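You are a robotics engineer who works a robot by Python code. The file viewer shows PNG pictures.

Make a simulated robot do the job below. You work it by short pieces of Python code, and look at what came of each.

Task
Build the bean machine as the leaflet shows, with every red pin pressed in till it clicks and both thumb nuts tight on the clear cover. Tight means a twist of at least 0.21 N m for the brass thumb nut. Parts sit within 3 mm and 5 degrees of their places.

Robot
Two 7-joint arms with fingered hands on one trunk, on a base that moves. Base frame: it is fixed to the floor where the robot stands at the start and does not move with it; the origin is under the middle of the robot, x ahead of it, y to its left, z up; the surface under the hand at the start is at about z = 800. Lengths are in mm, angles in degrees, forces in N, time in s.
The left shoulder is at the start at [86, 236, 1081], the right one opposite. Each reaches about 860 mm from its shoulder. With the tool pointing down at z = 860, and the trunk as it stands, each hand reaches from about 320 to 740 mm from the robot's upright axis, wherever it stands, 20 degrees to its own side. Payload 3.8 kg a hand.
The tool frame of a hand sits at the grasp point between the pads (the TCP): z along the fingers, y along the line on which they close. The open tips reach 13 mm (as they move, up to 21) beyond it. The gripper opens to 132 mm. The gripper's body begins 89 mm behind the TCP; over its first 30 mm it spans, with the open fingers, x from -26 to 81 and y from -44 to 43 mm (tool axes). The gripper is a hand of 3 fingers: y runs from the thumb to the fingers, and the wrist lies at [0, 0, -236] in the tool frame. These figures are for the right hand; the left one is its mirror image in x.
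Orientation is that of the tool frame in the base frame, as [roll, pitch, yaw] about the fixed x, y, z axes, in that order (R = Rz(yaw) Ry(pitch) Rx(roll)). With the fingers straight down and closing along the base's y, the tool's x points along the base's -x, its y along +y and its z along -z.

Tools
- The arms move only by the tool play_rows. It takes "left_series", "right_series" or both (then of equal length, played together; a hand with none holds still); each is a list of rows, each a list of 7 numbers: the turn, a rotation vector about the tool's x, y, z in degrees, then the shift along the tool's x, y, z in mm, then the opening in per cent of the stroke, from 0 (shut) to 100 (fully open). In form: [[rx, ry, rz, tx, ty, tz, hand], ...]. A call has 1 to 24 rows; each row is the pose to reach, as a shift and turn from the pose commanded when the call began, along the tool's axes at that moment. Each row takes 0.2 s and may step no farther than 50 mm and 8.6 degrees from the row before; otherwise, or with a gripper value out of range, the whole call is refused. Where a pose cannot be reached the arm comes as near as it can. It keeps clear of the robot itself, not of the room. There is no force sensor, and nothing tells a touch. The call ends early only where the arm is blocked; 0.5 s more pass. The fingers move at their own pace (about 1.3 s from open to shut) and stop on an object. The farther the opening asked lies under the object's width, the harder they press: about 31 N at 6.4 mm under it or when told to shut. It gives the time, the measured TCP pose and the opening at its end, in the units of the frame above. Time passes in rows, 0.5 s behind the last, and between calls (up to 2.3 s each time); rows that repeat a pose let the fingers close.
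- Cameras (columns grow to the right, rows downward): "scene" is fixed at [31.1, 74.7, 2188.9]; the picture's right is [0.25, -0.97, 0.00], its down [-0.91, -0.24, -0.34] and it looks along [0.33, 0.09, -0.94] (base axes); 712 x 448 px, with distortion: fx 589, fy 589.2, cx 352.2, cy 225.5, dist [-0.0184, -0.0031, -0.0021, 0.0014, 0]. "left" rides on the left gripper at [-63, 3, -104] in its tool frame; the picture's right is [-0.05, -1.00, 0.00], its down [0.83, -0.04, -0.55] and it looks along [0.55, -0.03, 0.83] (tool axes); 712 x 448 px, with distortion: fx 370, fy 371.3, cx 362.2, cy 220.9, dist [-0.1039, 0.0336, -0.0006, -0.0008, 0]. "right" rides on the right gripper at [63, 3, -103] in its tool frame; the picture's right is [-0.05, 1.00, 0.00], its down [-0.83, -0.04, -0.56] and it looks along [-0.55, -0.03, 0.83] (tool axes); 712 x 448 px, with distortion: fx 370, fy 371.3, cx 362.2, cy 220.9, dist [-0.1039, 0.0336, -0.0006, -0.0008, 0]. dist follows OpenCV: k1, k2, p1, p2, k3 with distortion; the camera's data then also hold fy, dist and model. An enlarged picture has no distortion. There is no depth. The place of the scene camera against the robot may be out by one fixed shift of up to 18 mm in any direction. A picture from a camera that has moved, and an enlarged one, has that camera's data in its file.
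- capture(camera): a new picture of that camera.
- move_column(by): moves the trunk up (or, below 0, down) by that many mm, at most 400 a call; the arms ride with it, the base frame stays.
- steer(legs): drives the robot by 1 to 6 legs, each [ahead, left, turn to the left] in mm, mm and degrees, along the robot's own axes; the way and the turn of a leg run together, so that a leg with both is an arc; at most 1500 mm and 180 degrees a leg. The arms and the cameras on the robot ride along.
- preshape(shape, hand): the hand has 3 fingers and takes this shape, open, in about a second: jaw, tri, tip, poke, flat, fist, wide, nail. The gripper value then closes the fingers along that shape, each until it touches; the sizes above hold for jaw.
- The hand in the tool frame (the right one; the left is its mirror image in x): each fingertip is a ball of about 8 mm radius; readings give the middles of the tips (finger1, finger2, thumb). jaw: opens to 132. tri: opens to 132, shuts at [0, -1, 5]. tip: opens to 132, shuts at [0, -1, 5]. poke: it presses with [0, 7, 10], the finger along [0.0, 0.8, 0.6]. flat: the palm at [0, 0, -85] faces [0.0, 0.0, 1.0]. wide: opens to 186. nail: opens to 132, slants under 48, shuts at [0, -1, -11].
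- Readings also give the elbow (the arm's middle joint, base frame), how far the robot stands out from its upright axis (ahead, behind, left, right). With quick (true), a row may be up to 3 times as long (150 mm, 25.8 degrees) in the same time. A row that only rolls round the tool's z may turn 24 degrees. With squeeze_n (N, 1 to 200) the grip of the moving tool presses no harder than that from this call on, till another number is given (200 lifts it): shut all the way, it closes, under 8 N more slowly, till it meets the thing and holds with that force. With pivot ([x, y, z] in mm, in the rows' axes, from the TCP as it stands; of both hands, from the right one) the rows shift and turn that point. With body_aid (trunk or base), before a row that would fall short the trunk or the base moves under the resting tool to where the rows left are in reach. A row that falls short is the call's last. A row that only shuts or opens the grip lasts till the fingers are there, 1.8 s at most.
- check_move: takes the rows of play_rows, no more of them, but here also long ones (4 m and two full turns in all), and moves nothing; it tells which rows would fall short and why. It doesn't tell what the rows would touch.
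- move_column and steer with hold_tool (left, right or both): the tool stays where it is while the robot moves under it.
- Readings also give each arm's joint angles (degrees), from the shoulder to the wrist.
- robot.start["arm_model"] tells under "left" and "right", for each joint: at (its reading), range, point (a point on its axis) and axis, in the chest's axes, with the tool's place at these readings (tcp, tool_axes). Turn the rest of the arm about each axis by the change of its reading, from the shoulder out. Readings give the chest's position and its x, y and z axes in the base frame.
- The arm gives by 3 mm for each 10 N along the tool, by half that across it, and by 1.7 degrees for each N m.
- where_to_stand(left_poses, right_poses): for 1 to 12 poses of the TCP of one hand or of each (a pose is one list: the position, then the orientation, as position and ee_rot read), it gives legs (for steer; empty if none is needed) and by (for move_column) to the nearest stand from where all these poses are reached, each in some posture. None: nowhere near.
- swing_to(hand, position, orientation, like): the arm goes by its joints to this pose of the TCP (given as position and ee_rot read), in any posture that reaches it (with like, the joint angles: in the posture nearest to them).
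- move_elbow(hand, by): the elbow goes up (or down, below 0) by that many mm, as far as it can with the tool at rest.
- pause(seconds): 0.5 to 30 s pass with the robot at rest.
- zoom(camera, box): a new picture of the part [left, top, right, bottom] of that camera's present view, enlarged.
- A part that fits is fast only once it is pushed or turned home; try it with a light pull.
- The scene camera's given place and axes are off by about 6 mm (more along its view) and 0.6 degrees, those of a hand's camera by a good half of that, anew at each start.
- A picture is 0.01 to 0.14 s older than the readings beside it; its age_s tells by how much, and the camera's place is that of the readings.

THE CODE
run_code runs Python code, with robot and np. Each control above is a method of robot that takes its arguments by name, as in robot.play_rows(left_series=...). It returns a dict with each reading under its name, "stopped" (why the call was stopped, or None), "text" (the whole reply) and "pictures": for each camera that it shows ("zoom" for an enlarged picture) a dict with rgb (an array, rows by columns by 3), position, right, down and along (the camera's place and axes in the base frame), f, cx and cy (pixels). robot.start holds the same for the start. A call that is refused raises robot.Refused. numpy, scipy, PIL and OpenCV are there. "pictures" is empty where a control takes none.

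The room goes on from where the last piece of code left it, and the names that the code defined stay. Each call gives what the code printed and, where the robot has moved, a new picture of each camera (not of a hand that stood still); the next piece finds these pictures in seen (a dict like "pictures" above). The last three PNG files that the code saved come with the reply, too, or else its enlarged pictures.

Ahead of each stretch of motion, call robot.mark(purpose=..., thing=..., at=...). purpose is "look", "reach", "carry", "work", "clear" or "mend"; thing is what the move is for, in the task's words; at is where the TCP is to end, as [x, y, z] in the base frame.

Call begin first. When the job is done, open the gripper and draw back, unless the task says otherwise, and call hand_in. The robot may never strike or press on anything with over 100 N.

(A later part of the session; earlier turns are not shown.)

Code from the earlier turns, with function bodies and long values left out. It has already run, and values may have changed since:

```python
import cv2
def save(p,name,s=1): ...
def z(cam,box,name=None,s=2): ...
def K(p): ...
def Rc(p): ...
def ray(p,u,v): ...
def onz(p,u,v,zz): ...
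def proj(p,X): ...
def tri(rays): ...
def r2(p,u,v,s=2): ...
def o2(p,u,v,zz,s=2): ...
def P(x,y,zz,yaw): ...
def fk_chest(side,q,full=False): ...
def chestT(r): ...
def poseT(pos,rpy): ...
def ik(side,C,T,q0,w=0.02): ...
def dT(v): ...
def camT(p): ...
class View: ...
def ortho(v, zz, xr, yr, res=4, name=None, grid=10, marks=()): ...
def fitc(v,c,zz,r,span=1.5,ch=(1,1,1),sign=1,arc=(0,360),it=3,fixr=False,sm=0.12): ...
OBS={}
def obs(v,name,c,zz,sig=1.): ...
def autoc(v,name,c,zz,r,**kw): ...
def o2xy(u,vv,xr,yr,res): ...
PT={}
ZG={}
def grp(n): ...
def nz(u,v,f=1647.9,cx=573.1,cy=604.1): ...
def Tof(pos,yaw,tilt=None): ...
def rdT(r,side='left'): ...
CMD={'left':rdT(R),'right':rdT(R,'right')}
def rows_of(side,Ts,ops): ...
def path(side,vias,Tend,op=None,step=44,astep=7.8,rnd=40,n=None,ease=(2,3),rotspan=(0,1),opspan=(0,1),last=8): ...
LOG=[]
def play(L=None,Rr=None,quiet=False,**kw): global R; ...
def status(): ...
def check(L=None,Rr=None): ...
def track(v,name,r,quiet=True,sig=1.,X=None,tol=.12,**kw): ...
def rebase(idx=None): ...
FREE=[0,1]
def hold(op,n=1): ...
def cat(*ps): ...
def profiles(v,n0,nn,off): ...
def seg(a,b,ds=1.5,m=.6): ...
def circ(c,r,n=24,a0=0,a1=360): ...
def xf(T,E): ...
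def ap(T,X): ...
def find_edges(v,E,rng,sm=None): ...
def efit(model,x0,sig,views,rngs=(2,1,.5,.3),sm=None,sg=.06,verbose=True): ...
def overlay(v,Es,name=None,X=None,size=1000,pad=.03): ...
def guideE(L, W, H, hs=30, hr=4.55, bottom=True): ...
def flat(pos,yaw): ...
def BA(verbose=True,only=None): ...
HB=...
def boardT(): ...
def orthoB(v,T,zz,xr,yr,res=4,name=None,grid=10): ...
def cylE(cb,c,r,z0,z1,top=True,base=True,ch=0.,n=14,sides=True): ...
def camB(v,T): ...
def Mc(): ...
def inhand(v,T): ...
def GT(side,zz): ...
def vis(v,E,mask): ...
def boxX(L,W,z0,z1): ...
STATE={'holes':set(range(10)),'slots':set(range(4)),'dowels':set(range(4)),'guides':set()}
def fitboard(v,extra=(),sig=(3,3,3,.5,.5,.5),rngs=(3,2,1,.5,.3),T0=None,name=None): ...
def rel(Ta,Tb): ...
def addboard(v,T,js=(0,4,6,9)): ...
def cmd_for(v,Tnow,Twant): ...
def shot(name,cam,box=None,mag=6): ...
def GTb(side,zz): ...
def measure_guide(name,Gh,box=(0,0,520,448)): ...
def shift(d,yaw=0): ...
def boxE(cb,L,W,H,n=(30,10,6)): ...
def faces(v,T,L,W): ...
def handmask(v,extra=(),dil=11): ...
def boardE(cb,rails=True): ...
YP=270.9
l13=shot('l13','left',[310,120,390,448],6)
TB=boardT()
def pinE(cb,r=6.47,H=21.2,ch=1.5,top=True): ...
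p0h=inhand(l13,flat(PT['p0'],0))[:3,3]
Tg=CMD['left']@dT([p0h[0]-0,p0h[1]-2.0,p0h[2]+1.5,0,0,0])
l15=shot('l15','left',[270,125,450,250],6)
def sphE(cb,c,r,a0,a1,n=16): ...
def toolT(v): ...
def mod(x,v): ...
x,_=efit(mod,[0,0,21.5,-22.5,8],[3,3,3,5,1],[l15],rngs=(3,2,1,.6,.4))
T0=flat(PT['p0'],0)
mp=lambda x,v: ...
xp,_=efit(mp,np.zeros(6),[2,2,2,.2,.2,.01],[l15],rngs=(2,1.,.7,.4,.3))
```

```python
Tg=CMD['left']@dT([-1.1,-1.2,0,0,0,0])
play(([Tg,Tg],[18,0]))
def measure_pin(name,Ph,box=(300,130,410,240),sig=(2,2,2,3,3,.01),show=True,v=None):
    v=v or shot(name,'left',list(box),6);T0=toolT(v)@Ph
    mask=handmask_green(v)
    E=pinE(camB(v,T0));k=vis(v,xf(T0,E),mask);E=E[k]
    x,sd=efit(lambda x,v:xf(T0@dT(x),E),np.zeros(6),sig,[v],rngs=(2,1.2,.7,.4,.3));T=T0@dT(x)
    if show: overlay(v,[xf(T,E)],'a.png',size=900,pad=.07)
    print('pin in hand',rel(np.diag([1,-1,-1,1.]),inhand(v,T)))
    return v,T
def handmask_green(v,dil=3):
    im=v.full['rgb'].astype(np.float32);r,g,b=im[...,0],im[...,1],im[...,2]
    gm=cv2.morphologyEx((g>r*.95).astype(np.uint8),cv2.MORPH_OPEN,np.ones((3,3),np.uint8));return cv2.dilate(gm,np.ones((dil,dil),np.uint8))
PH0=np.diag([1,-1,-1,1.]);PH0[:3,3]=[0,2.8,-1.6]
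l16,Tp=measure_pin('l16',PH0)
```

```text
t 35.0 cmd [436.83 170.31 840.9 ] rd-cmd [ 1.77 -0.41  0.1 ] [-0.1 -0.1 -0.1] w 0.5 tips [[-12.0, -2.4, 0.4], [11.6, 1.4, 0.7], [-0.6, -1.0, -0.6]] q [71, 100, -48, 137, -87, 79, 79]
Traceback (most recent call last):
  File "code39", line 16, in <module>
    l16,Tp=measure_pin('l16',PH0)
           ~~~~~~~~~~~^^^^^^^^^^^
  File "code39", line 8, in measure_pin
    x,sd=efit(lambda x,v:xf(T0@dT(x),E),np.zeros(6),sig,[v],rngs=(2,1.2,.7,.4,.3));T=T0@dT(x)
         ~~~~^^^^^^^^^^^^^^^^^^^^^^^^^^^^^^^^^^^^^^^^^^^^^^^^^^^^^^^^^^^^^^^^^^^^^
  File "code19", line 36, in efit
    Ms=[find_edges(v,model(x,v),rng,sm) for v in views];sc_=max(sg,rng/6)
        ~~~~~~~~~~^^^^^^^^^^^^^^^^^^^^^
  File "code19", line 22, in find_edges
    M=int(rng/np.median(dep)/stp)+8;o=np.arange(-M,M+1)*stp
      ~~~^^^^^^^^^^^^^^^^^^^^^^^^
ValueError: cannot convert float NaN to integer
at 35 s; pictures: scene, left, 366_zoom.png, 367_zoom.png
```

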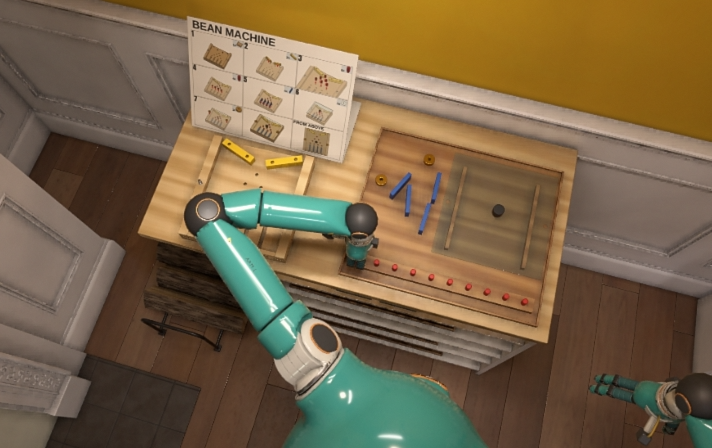

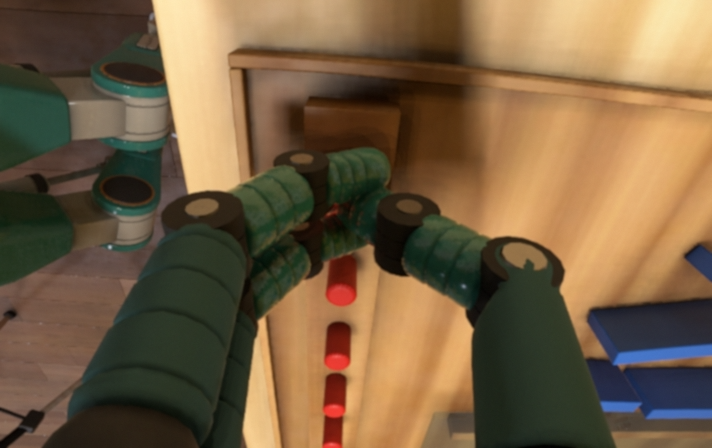

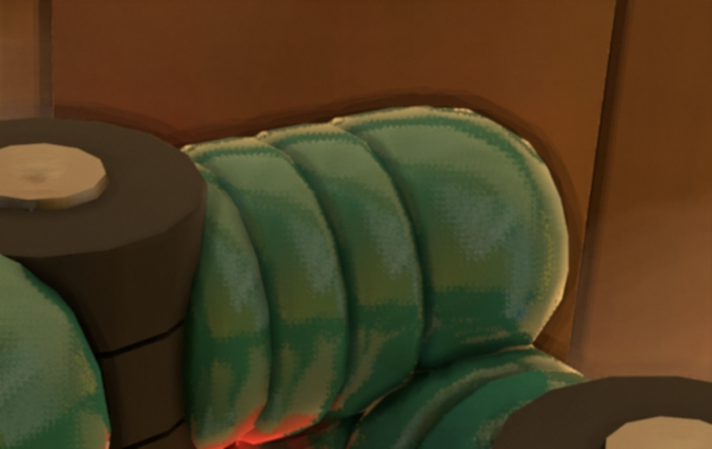

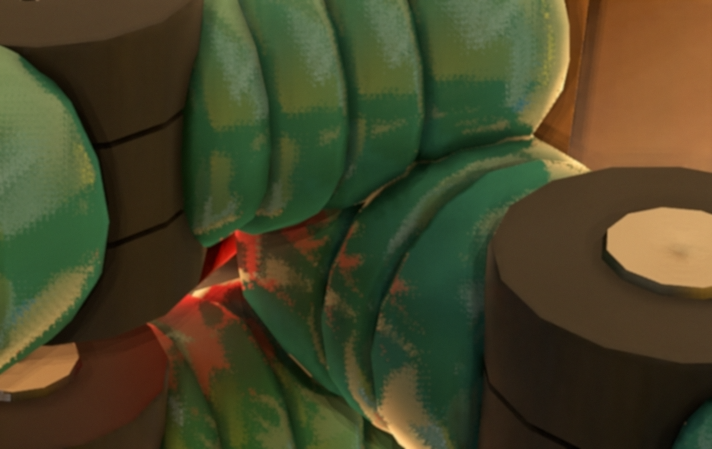

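```python
z('scene',[335,240,385,285],'a.png',1.5)
z('left',[280,150,400,270],'b.png',1.5)
print(robot.capture(camera='left')['text'])
```

```text
taken
at 35 s; pictures: a.png, b.png
```

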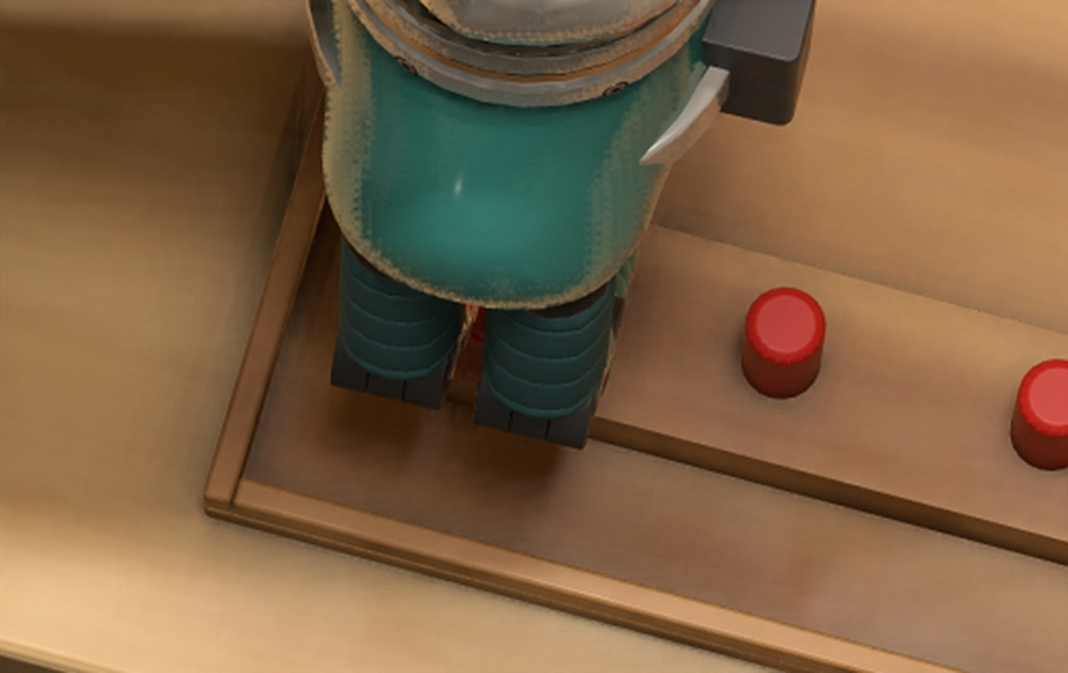

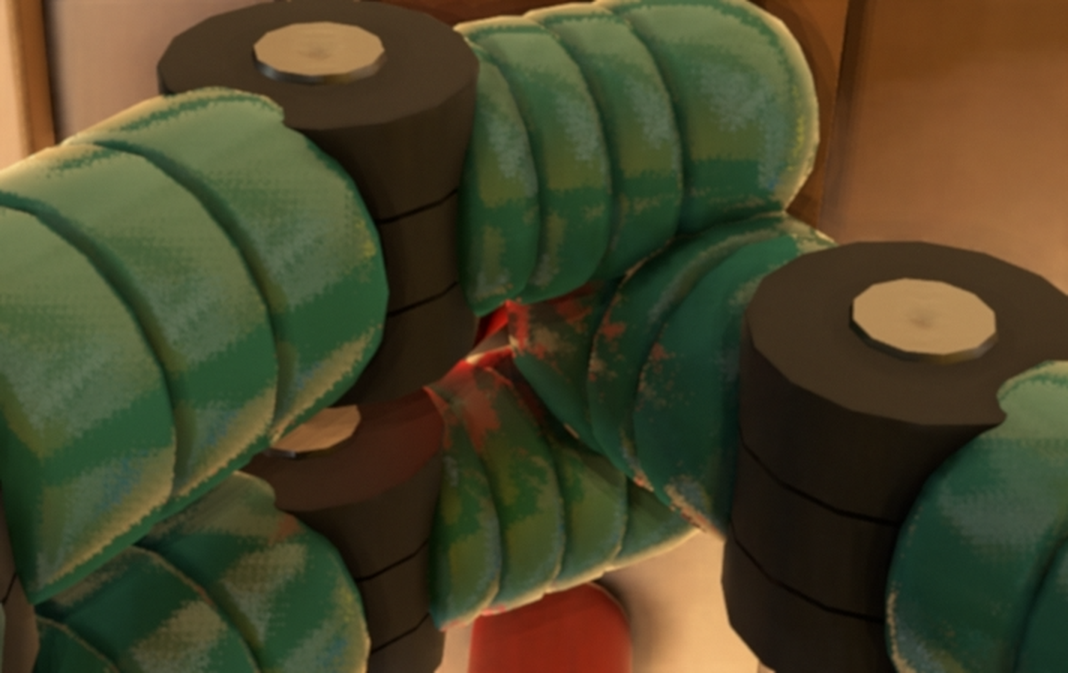

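```python
T1=CMD['left']@dT([0,-8.5,0,0,0,0]);T2=T1@dT([0,-.5,-14,0,0,0])
robot.mark(purpose='mend',thing='red pin 1 pushed aside in its rack',at=T2[:3,3].tolist())
play(path('left',[T1[:3,3]],T2,n=5,ease=(1,1),rnd=2))
z('scene',[335,240,385,285],'a.png',1.5)
z('left',[280,130,400,250],'b.png',1.5);
```

```text
t 36.5 cmd [445.83 170.46 854.9 ] rd-cmd [ 0.77  0.04 -2.7 ] [-0.1 -0.  -0.1] w 0.0 tips [[-12.2, -3.0, 1.3], [12.0, -1.2, 2.7], [0.5, -0.1, 0.0]] q [72, 100, -46, 135, -85, 81, 78]
at 36 s; pictures: scene, left, a.png, b.png
```

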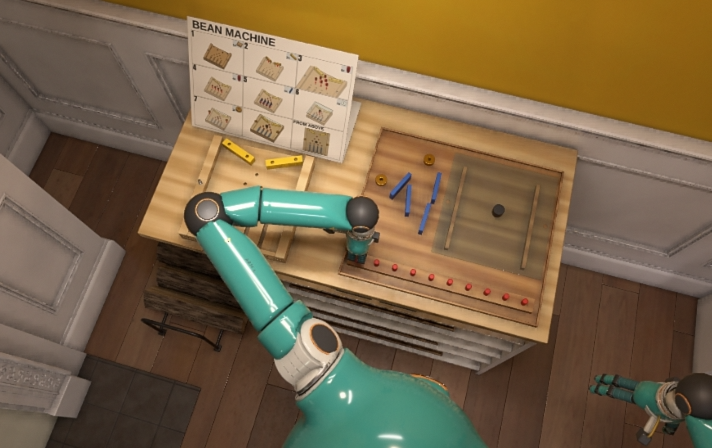

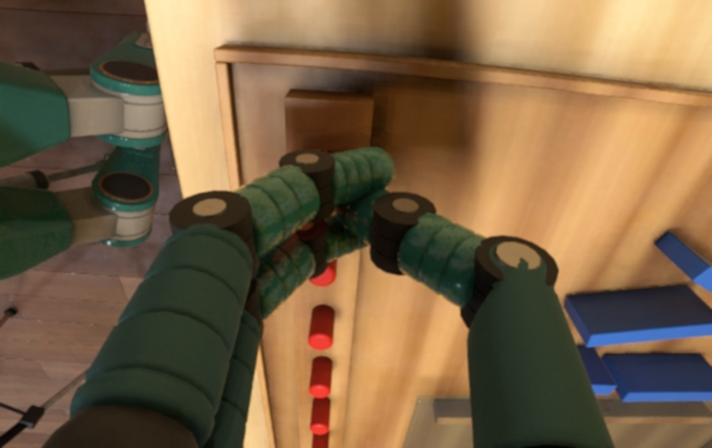

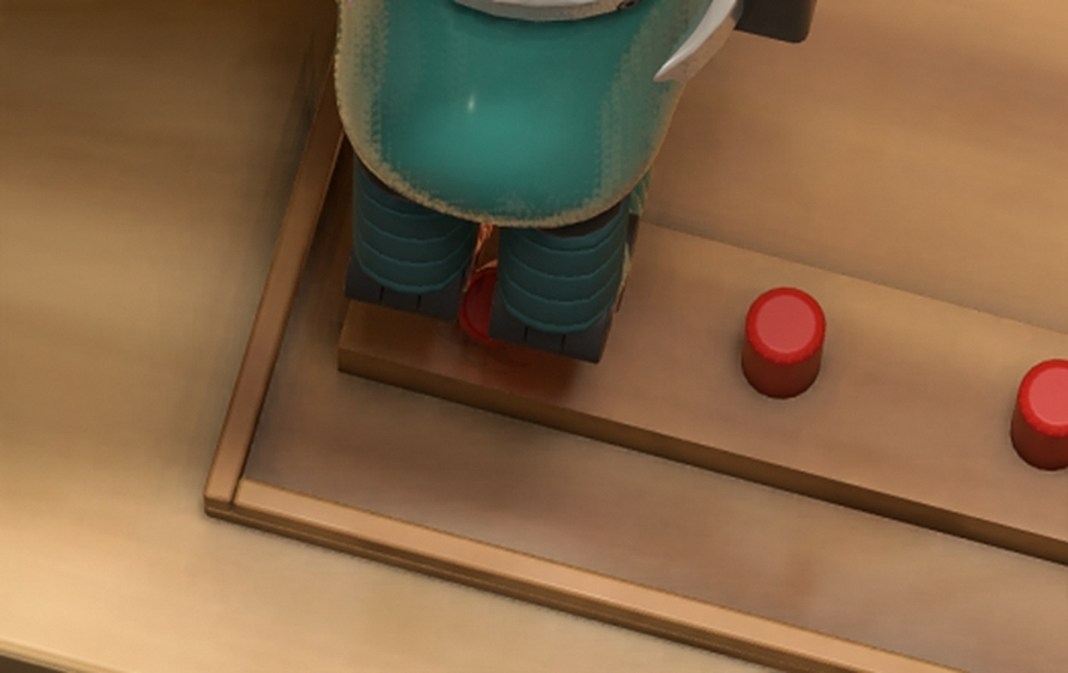

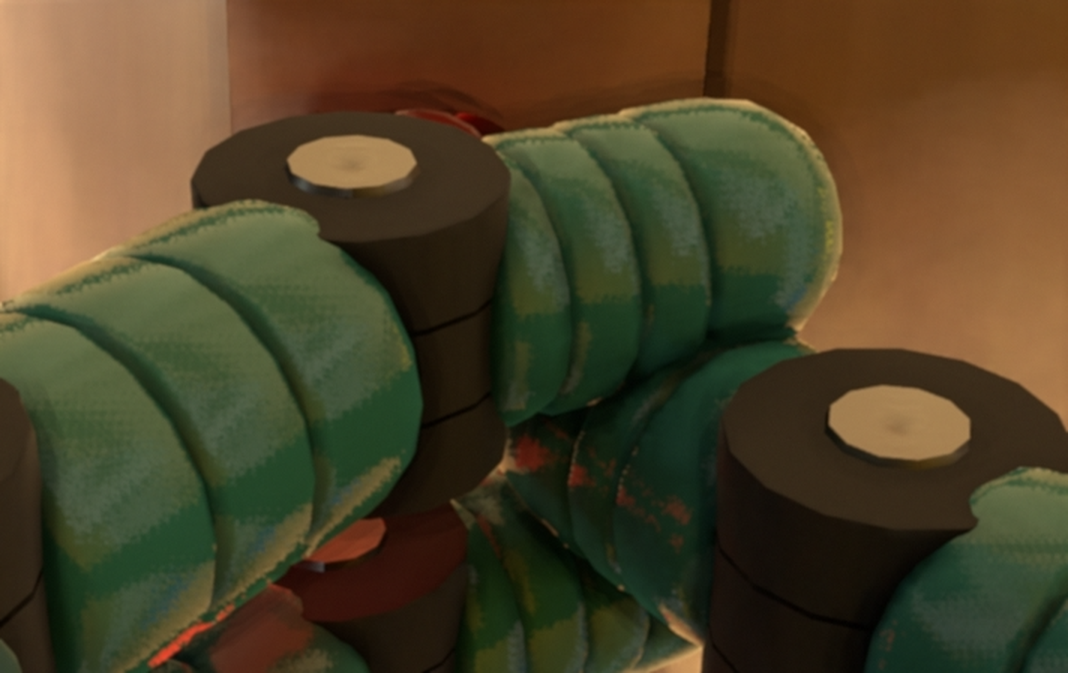

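```python
T1=shift([-2,0,8]);T2=shift([-14,0,11])
robot.mark(purpose='mend',thing='leaning red pin 1',at=T2[:3,3].tolist())
play(([T1,T2,T2],[0,20,30]))
l17=shot('l17','left',[300,110,400,260],6)
z('scene',[335,240,385,285],'a.png',1.5)
z('left',[300,120,400,220],'b.png',1.5);
```

```text
t 37.9 cmd [431.83 170.46 865.9 ] rd-cmd [ 1.17  1.04 -0.7 ] [-0.1 -0.  -0.1] w 39.3 tips [[-12.3, 26.8, 5.2], [11.6, 26.6, 5.1], [-0.5, -29.1, 5.0]] q [72, 102, -45, 138, -82, 81, 79]
at 38 s; pictures: scene, left, a.png, b.png
```

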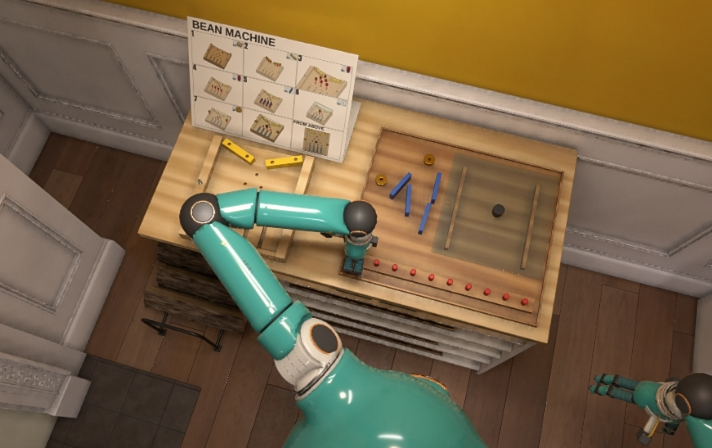

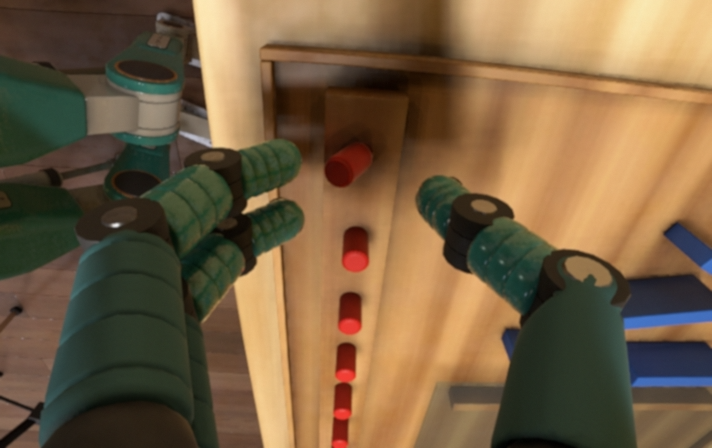

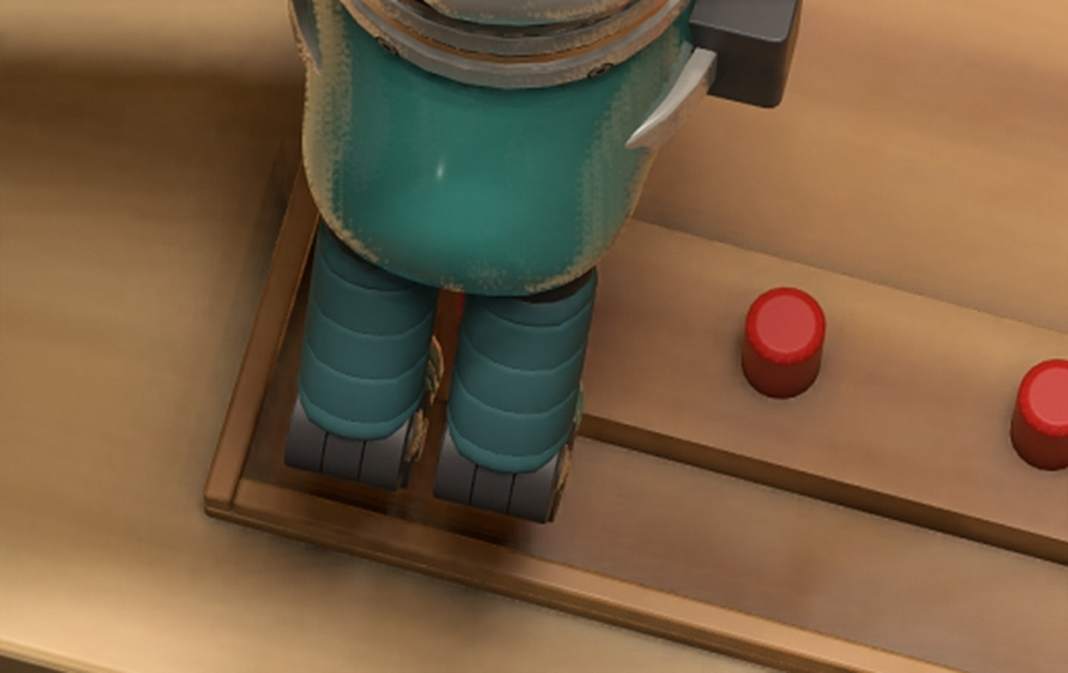

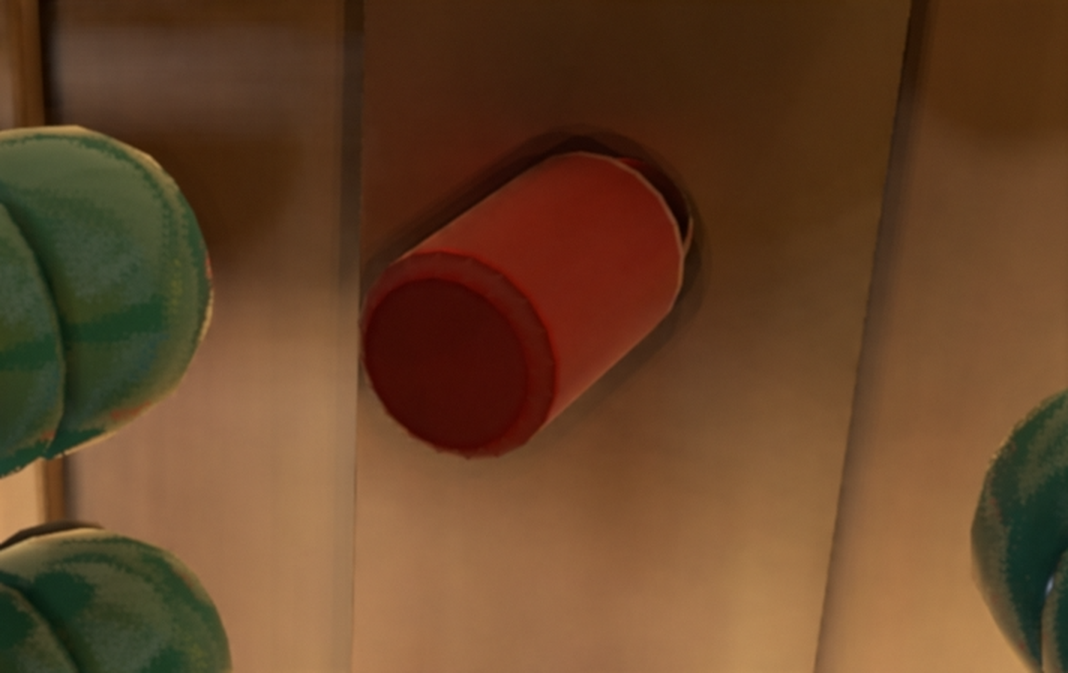

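```python
for j in range(1,3): 
    l17.coverX([PT['p%d'%j]],6,pad=20);track(l17,'p%d'%j,4.8,span=1.5,ch=(0,1,1),sign=-1,quiet=False)
T0=flat(PT['p0']+[-9,0,0],0)@dT([0,0,0,0,-20,0]);mp=lambda x,v:xf(T0@dT(x),pinE(camB(v,T0)))
xp,_=efit(mp,np.zeros(6),[3,3,2,8,8,.01],[l17],rngs=(3,2,1.,.7,.4,.3));Tp=T0@dT(xp);print(Tp,ap(Tp,[0,0,-21.2]),PT['p0'])
overlay(l17,[mp(xp,l17)],'a.png',size=700)
# upright place of the pin, from its two neighbours seen in this picture
d=np.mean([l17.onz(OBS[('l17','p%d'%j)][0],ZG['zp'])-PT['p%d'%j] for j in (1,2) if ('l17','p%d'%j) in OBS],0);print(d)
ph=inhand(l17,flat(PT['p0']+d,0))[:3,3];print(ph)
Tg=CMD['left']@dT([ph[0],ph[1]-2.8,ph[2]+4.8,0,0,0]);print(Tg[:3,3])
```

```text
l17 p1 [432.04 124.7 ] 4.77 0.029 
l17 p2 [431.38  79.9 ] 4.78 0.03 
efit [-1.67  0.01  1.88 -1.98 -3.74 -0.  ] +- [0.21 0.28 0.58 0.24 0.23 0.01] med 0.044 inl 50/52
[[  0.92   0.01  -0.4  422.39]
 [  0.     1.     0.03 169.73]
 [  0.4   -0.03   0.91 842.93]
 [  0.     0.     0.     1.  ]] [430.92 169.   823.54] [433.6  169.72 841.74]
[-0.78  0.12  0.  ]
[ 0.67 -2.84 21.91]
[437.48 169.87 839.19]
at 38 s; pictures: a.png
```

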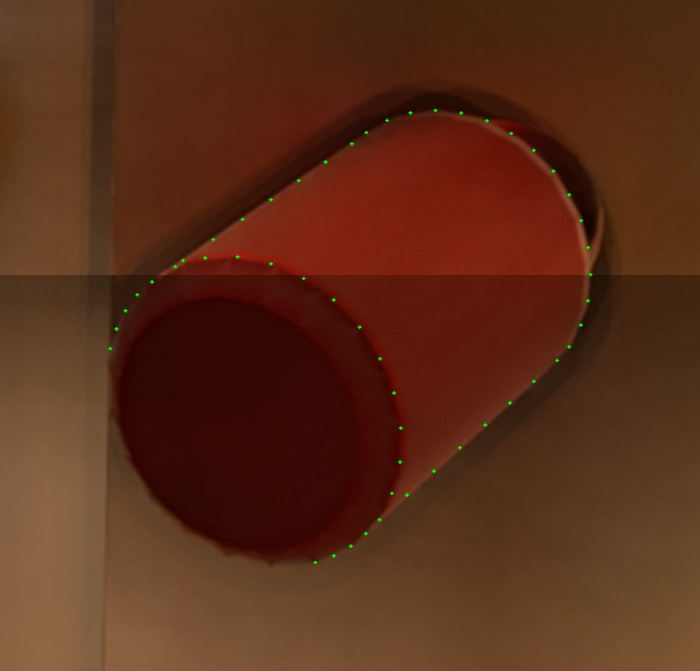

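```python
robot.mark(purpose='mend',thing='stand red pin 1 up and grip it',at=Tg[:3,3].tolist())
p1=path('left',[],Tg,n=3,ease=(1,1))
play(cat(p1,([Tg]*6,[24,19,15,12,9,7])),squeeze_n=10)
l18=shot('l18','left',[290,130,410,240],6)
z('left',[290,130,410,240],'b.png',1.5);
```

```text
t 42.1 cmd [437.48 169.87 839.19] rd-cmd [0.52 0.03 0.41] [-0.1 -0.  -0.1] w 10.3 tips [[-11.9, 10.7, 5.0], [12.5, 11.7, 4.5], [0.6, -11.4, 3.3]] q [70, 100, -47, 137, -87, 79, 79]
at 42 s; pictures: scene, left, b.png
```

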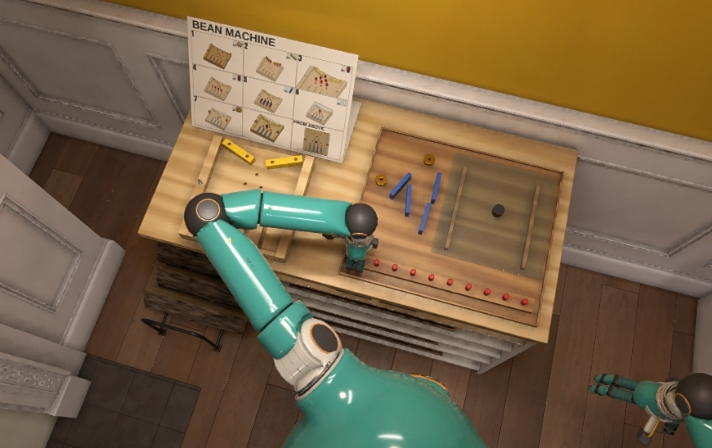

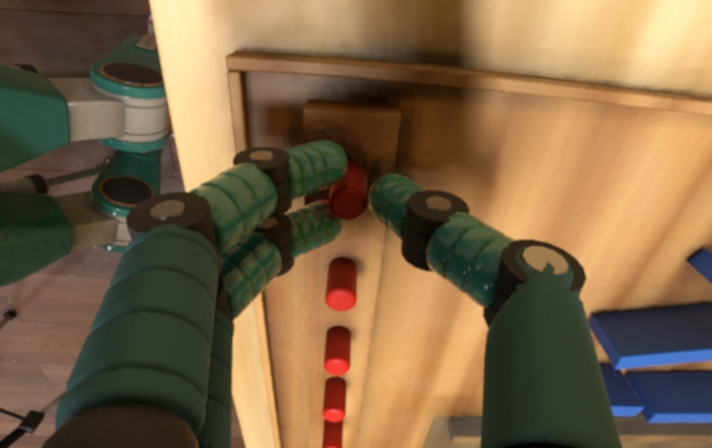

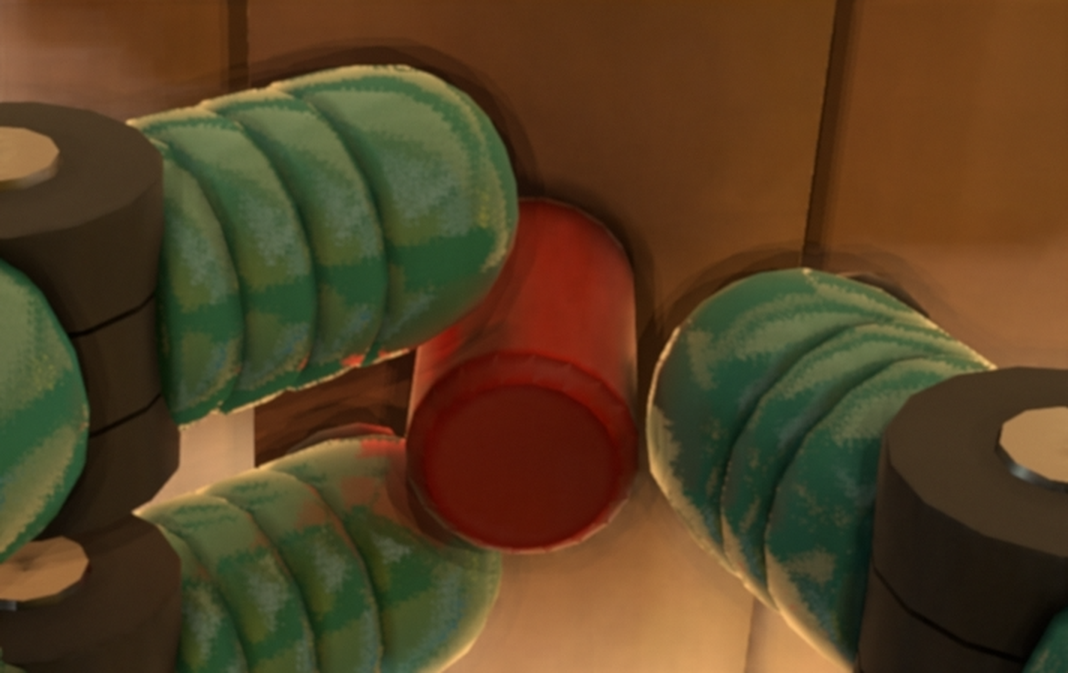

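```python
PH0[:3,3]=[0,2.8,-4.8]
_,Tp=measure_pin('l18',PH0,v=l18)
def tipsfit(v,x0=(11,11,-11.4)):
    def mod(x,v):
        Tt=toolT(v);cb=Mc()[:3,3]
        return xf(Tt,np.vstack([sphE(cb,[-12,x[0],x[3]],x[6],100,230),sphE(cb,[12,x[1],x[4]],x[6],200,260,8),sphE(cb,[0,x[2],x[5]],x[6],-60,80)]))
    x,_=efit(mod,[*x0,5,5,4,7.9],[3,3,3,2,2,2,.2],[v],rngs=(2.5,1.5,1,.6,.4));overlay(v,[mod(x,v)],'b.png',size=900);return x
tipsfit(l18);
```

```text
efit [ 0.26  0.36 -1.16 -0.17 -0.02  0.  ] +- [0.29 0.04 0.53 0.23 0.29 0.01] med 0.022 inl 37/42
pin in hand [ 0.26 -2.44  3.64 -0.17 -0.02  0.  ]
efit [ 11.    11.35 -12.45   2.65   3.99   3.56   7.8 ] +- [0.17 0.36 0.15 0.19 0.8  0.27 0.14] med 0.061 inl 26/40
at 42 s; pictures: a.png, b.png
```

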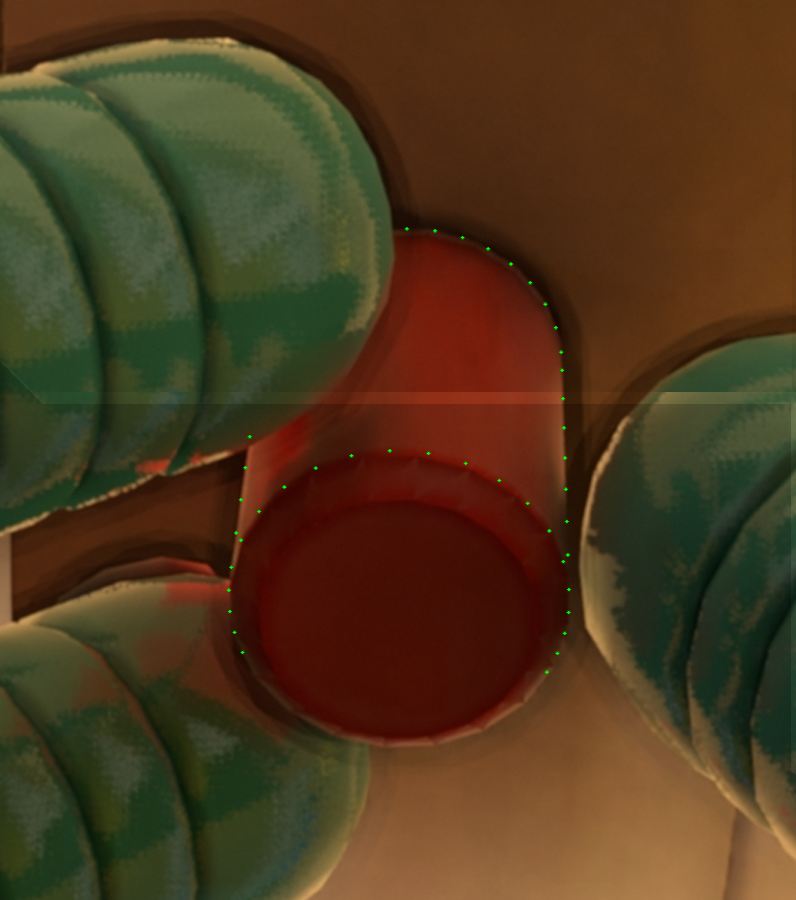

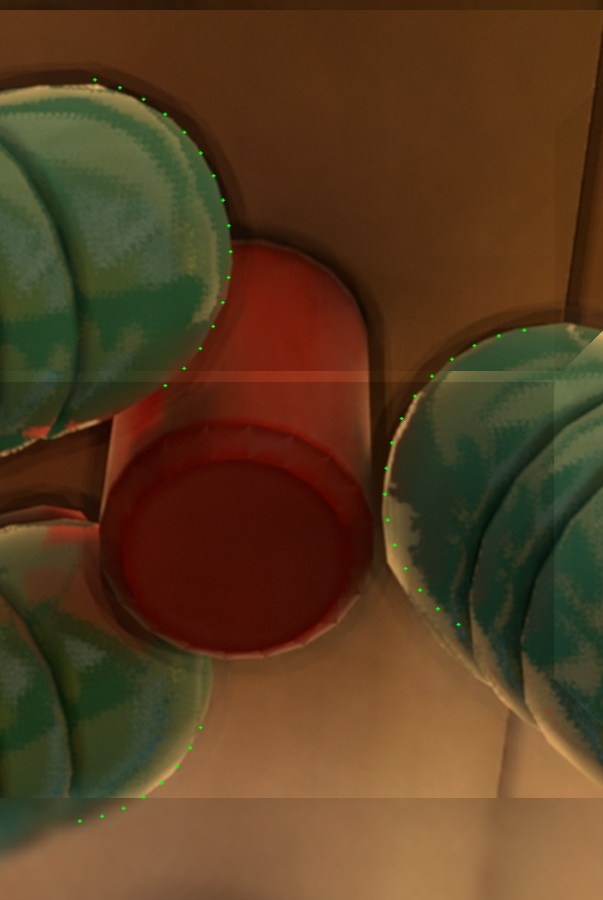

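```python
robot.mark(purpose='reach',thing='red pin 1',at=CMD['left'][:3,3].tolist())
play(hold(0),squeeze_n=10)
l19,Tp=measure_pin('l19',PH0,box=(290,130,410,240));tipsfit(l19,(9,9,-10));
```

```text
t 43.2 cmd [437.48 169.87 839.19] rd-cmd [0.52 0.03 0.41] [-0.1 -0.  -0.1] w 3.1 tips [[-11.8, 7.9, 5.1], [11.6, 9.5, 5.0], [-0.4, -8.5, 3.3]] q [70, 100, -47, 137, -87, 79, 79]
efit [ 0.08 -0.56 -0.13  2.28  0.54 -0.  ] +- [0.43 0.08 0.79 0.4  0.49 0.01] med 0.045 inl 21/26
pin in hand [ 0.08 -3.36  4.67  2.28  0.54  0.01]
efit [ 7.1   8.13 -9.61  2.46  3.84  4.29  7.8 ] +- [0.13 0.25 0.16 0.2  0.59 0.16 0.11] med 0.039 inl 28/40
at 43 s; pictures: scene, left, a.png, b.png
```

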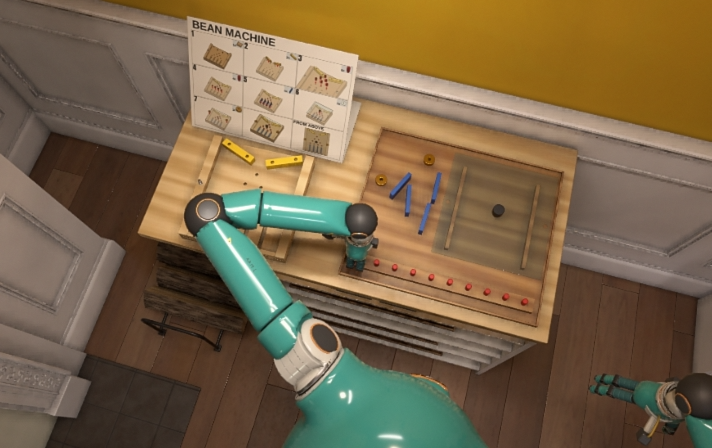

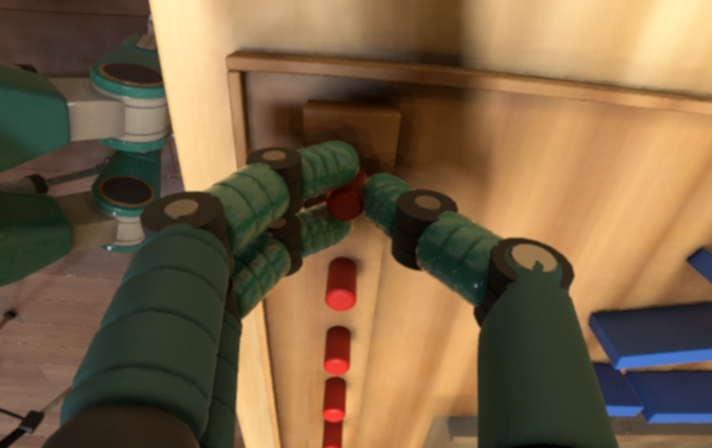

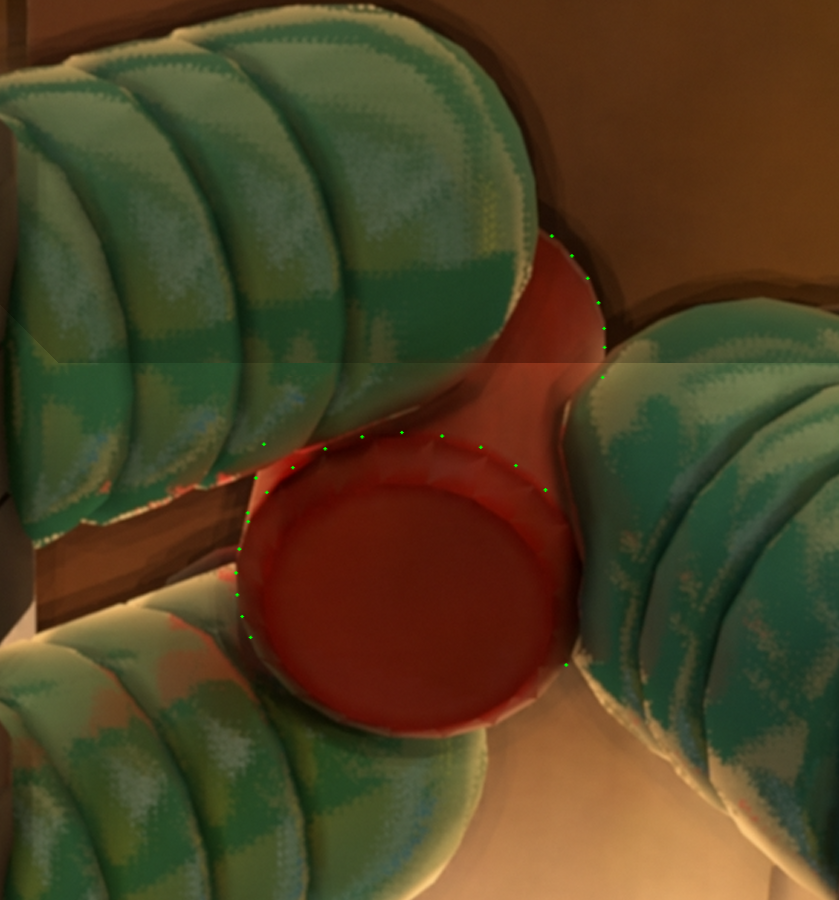

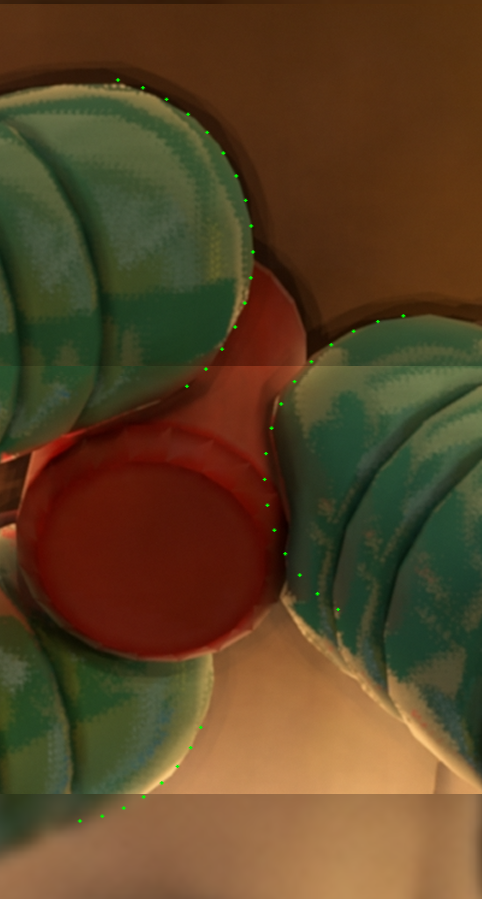

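```python
def pinE2(cb,r=6.47,H=21.2,ch=1.5,rt=5.0):
    return np.vstack([cylE(cb,[0,0],r,-H,0,top=False,base=True,ch=ch,n=24),circ([0,0,-ch],r,40),circ([0,0,0],rt,32)])
for v,ph in ((l15,[-1.32,1.62,-1.61]),(l18,[.26,2.44,-3.64])):
    P_=PH0.copy();P_[:3,3]=ph;T0=toolT(v)@P_;T0[:3,:3]=np.eye(3);E=pinE2(camB(v,T0));k=vis(v,xf(T0,E),handmask_green(v))
    mp=lambda x,v:xf(T0@dT([*x[:3],0,0,0]),pinE2(camB(v,T0),*x[3:])[k])
    xp,_=efit(mp,[0,0,0,6.47,21.2,1.5,5],[1,1,2,.003,1,.3,.3],[v],rngs=(.7,.4,.3,.2),sg=.04);print(T0[:3,3]+xp[:3])
    if v is l15: overlay(v,[mp(xp,v)],'a.png',size=900,pad=.02)
```

```text
efit [-0.01  0.03 -0.09  6.47 21.1   1.37  5.26] +- [0.01 0.14 0.24 0.   0.12 0.08 0.02] med 0.028 inl 98/112
[432.66 171.14 842.65]
efit [ 0.01 -0.22 -0.31  6.47 21.34  1.75  5.29] +- [0.02 0.15 0.26 0.   0.13 0.06 0.03] med 0.028 inl 80/98
[432.84 168.84 841.37]
at 43 s; pictures: a.png
```

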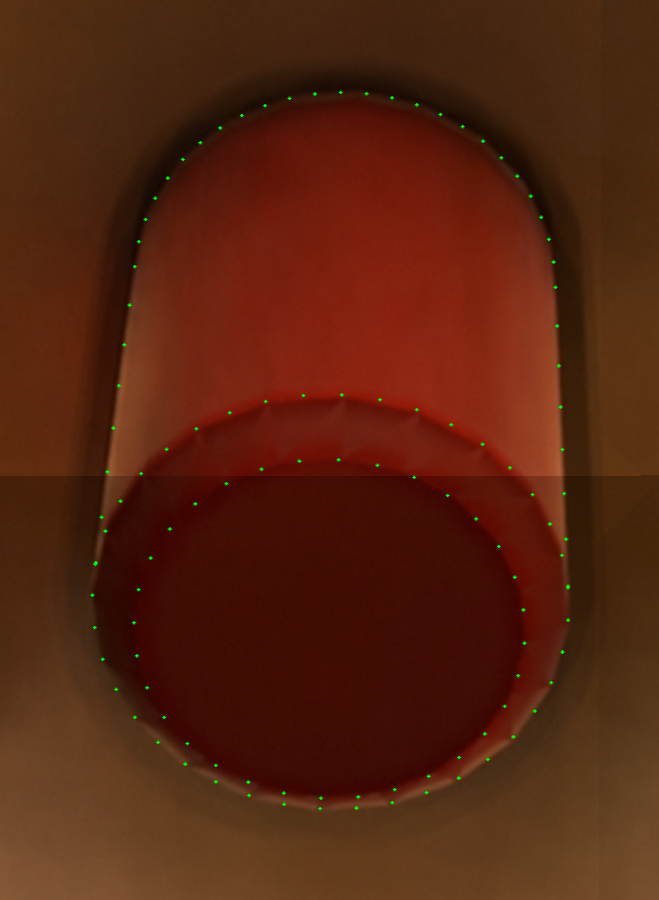

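```python
def pinE(cb,r=6.47,H=21.2,ch=1.5):
    d=np.degrees(np.arctan2(cb[1],cb[0]))
    return np.vstack([cylE(cb,[0,0],r,-H,0,top=False,base=True,ch=ch,n=32),circ([0,0,-ch],r,40,d-135,d+135),circ([0,0,0],5.26,30,d-125,d+125)])
def measure_pin(name,Ph,box=(298,150,402,222),sig=(.6,2,1.5,4,3,.01),show=True,v=None):
    if v is None: v=shot(name,'left');v.add([290,150,408,224])
    T0=toolT(v)@Ph;mask=handmask_green(v);x=np.zeros(6)
    for rngs in ((1.5,1.,.6),(.4,.3,.2)):
        T1=T0@dT(x);E=pinE(camB(v,T1));E=E[vis(v,xf(T1,E),mask)]
        dx,sd=efit(lambda y,v:xf(T0@dT(x+y),E),np.zeros(6),sig,[v],rngs=rngs,sg=.04,verbose=rngs[0]<1);x=x+dx
    T=T0@dT(x)
    if show: overlay(v,[xf(T,E)],'a.png',size=800,pad=.07)
    print('pin in hand',rel(np.diag([1,-1,-1,1.]),inhand(v,T)))
    return v,T
PH0[:3,3]=[0.1,3.2,-4.2]
_,Tp=measure_pin('l19',PH0,v=l19,show=False)
Ph=inhand(l19,Tp)
def pinB(j,h): return flat(HB[j]+[0,0,21.2+h],270)
Th=TB@pinB(0,14)@np.linalg.inv(Ph);print(Th[:3,3],rel(Tof(Th[:3,3],YP),Th))
Th[:3,3]+=[0,0,1.3];c=CMD['left'][:3,3]
robot.mark(purpose='carry',thing='red pin 1',at=Th[:3,3].tolist())
p1=path('left',[[c[0],c[1],900],[Th[0,3]-8,Th[1,3]-15,900]],Th,rnd=35,rotspan=(.15,.9),ease=(3,3));print(np.array([T[:3,3] for T in p1[0]]).round()[[0,1,2,-3,-2,-1]])
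play(p1)
l20,Tp20=measure_pin('l20',Ph)
```

```text
efit [ 0.01  0.07  0.07 -0.22  0.11 -0.  ] +- [0.16 0.02 0.29 0.16 0.24 0.01] med 0.048 inl 60/81
pin in hand [ 0.06 -3.41  4.73  2.48  0.53  0.01]
[590.12 479.99 850.72] [-0.   -0.    0.   -2.48  0.53  0.02]
[[437. 170. 850.]
 [438. 170. 871.]
 [444. 184. 896.]
 [584. 469. 881.]
 [588. 477. 862.]
 [590. 480. 852.]]
t 46.3 cmd [590.12 479.99 852.02] rd-cmd [ 1.28  1.31 -1.42] [ 0.04 -0.08 -0.08] w 1.3 tips [[-11.8, 7.9, 5.1], [11.6, 9.5, 5.0], [-0.3, -7.7, 3.7]] q [64, 110, -61, 75, -65, 75, 3]
efit [ 0.57 -0.15 -0.98  0.4   0.23  0.  ] +- [0.19 0.04 0.31 0.23 0.3  0.01] med 0.070 inl 54/72
pin in hand [ 0.83 -4.02  3.54  3.53  0.84  0.03]
at 46 s; pictures: scene, left, a.png
```

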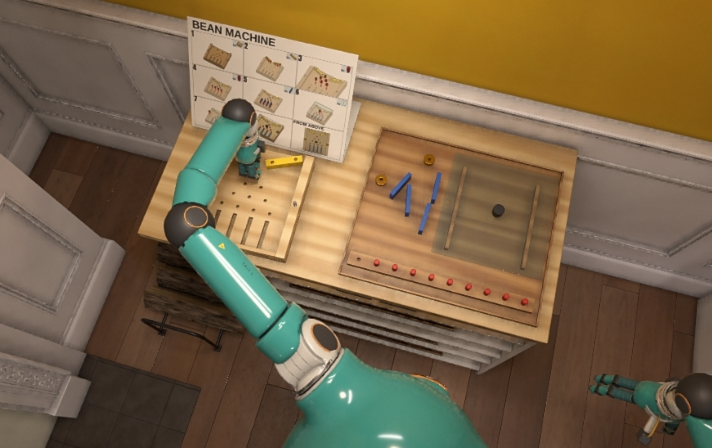

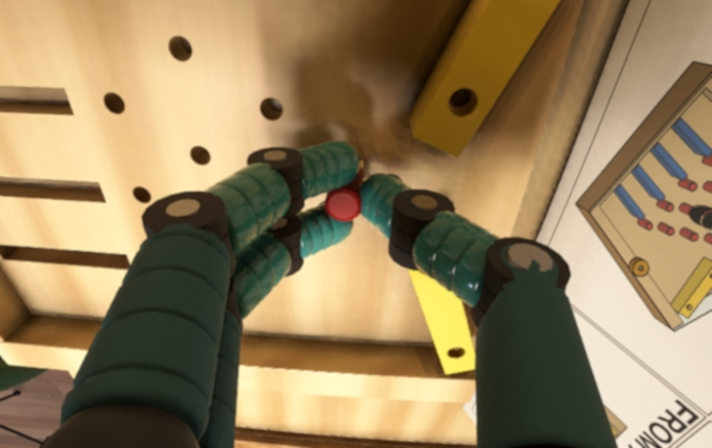

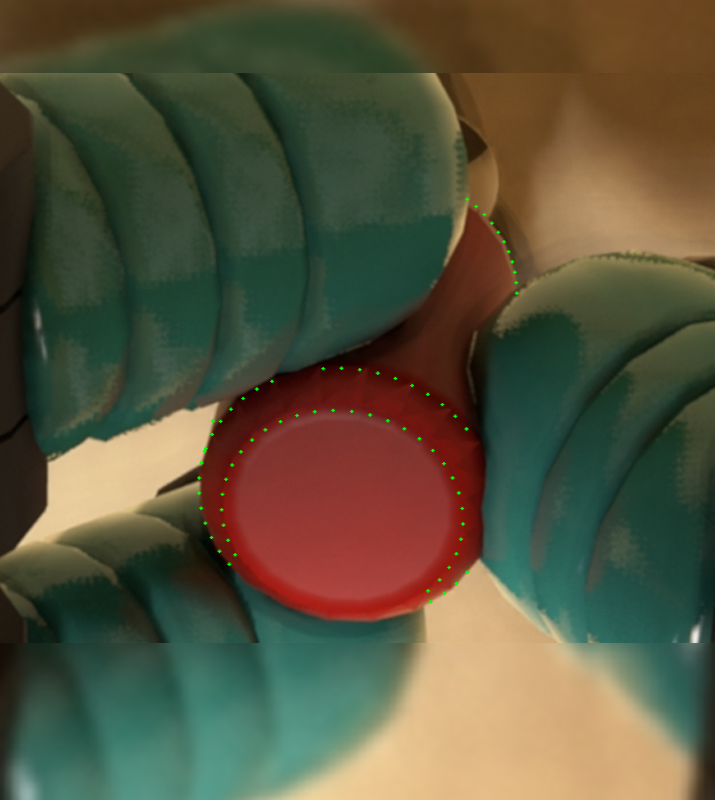

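```python
FREE.append(len(LOG)-1)
def pinE(cb,r=6.47,H=21.2,ch=1.5,rt=None):
    d=np.degrees(np.arctan2(cb[1],cb[0]))
    E=[cylE(cb,[0,0],r,-H,0,top=False,base=True,ch=ch,n=40),circ([0,0,-ch],r,60)]
    if rt: E.append(circ([0,0,0],rt,30,d-125,d+125))
    return np.vstack(E)
def measure_pin(name,Ph,show=True,v=None,xs=.2,verbose=True):
    if v is None: v=shot(name,'left');v.add([290,150,408,224])
    P_=Ph.copy();mid=ap(P_,[0,0,-8.5]);cb=Mc()[:3,3];r_=(mid-cb)/(mid-cb)[0]
    P_[:3,3]+=r_*(0.1-mid[0])      # the finger gap centres the pin: slide along the line of sight
    T0=toolT(v)@P_@dT([0,0,-8.5,0,0,0]);up=dT([0,0,8.5,0,0,0]);mask=handmask_green(v,2);x=np.zeros(6);sig=(xs,2,1.5,5,3,.01)
    for rngs in ((1.5,1.,.6),(.4,.3,.2)):
        T1=T0@dT(x)@up;E=pinE(camB(v,T1));E=E[vis(v,xf(T1,E),mask)];xb=x.copy()
        x,sd=efit(lambda y,v:xf(T0@dT(y)@up,E),xb*[0,1,1,1,1,0],sig,[v],rngs=rngs,sg=.04,verbose=verbose and rngs[0]<1)
    T=T0@dT(x)@up
    if show: overlay(v,[xf(T,E)],'a.png',size=700,pad=.05)
    if verbose: print('pin in hand',rel(np.diag([1,-1,-1,1.]),inhand(v,T)))
    return v,T
measure_pin('l19',PH0,v=l19,show=False);measure_pin('l18',PH0,v=l18,show=False)
_,Tp20=measure_pin('l20',Ph,v=l20)
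STATE['pins']=set()
def occluders():
    ex=[ap(TB@GTb(s_,0),boxX(94,18,-20,1)) for s_ in STATE['guides']]
    ex+=[ap(TB,np.vstack([circ([*HB[j][:2],zz],6.5,10)[:,:3] for zz in (1,21.2)])) for j in STATE['pins']]
    return ex
l20.cover([0,20,300,280],4);l20.cover([230,300,480,420],4)
TB20=fitboard(l20,occluders()+[ap(Tp20,boxX(13,13,-30,0))],name='b.png',rngs=(3,2,1,.5,.3))
def pinrep(Tb,Tp,j):
    D=np.linalg.inv(Tb)@Tp;ax=D[:3,2];sh=ap(D,[0,0,-21.2])-HB[j];tip=ap(D,[0,0,-29])-HB[j]
    print('shoulder',sh,'tip',tip,'lean',np.degrees(ax[:2]));return tip
pinrep(TB20,Tp20,0);
```

```text
efit [ 0.12  0.11 -0.05  2.73  0.53  0.  ] +- [0.12 0.02 0.21 0.16 0.22 0.01] med 0.043 inl 61/79
pin in hand [ 0.3  -3.49  4.14  2.73  0.53  0.01]
efit [ 0.15  0.72 -0.56 -0.1  -0.06  0.  ] +- [0.11 0.02 0.21 0.12 0.14 0.01] med 0.032 inl 86/95
pin in hand [ 0.24 -2.46  3.64 -0.1  -0.06  0.  ]
efit [ 0.02 -0.36  0.16  0.92 -1.65  0.  ] +- [0.15 0.03 0.22 0.24 0.37 0.01] med 0.043 inl 53/60
pin in hand [-0.05 -3.92  4.65  3.4  -1.12 -0.07]
efit [-0.53 -0.39 -0.04  0.01 -0.17 -0.07] +- [0.06 0.04 0.08 0.04 0.03 0.02] med 0.029 inl 182/211
shoulder [-0.6   0.14 13.35] tip [-0.49 -0.07  5.55] lean [-0.84  1.54]
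at 46 s; pictures: a.png, b.png
```

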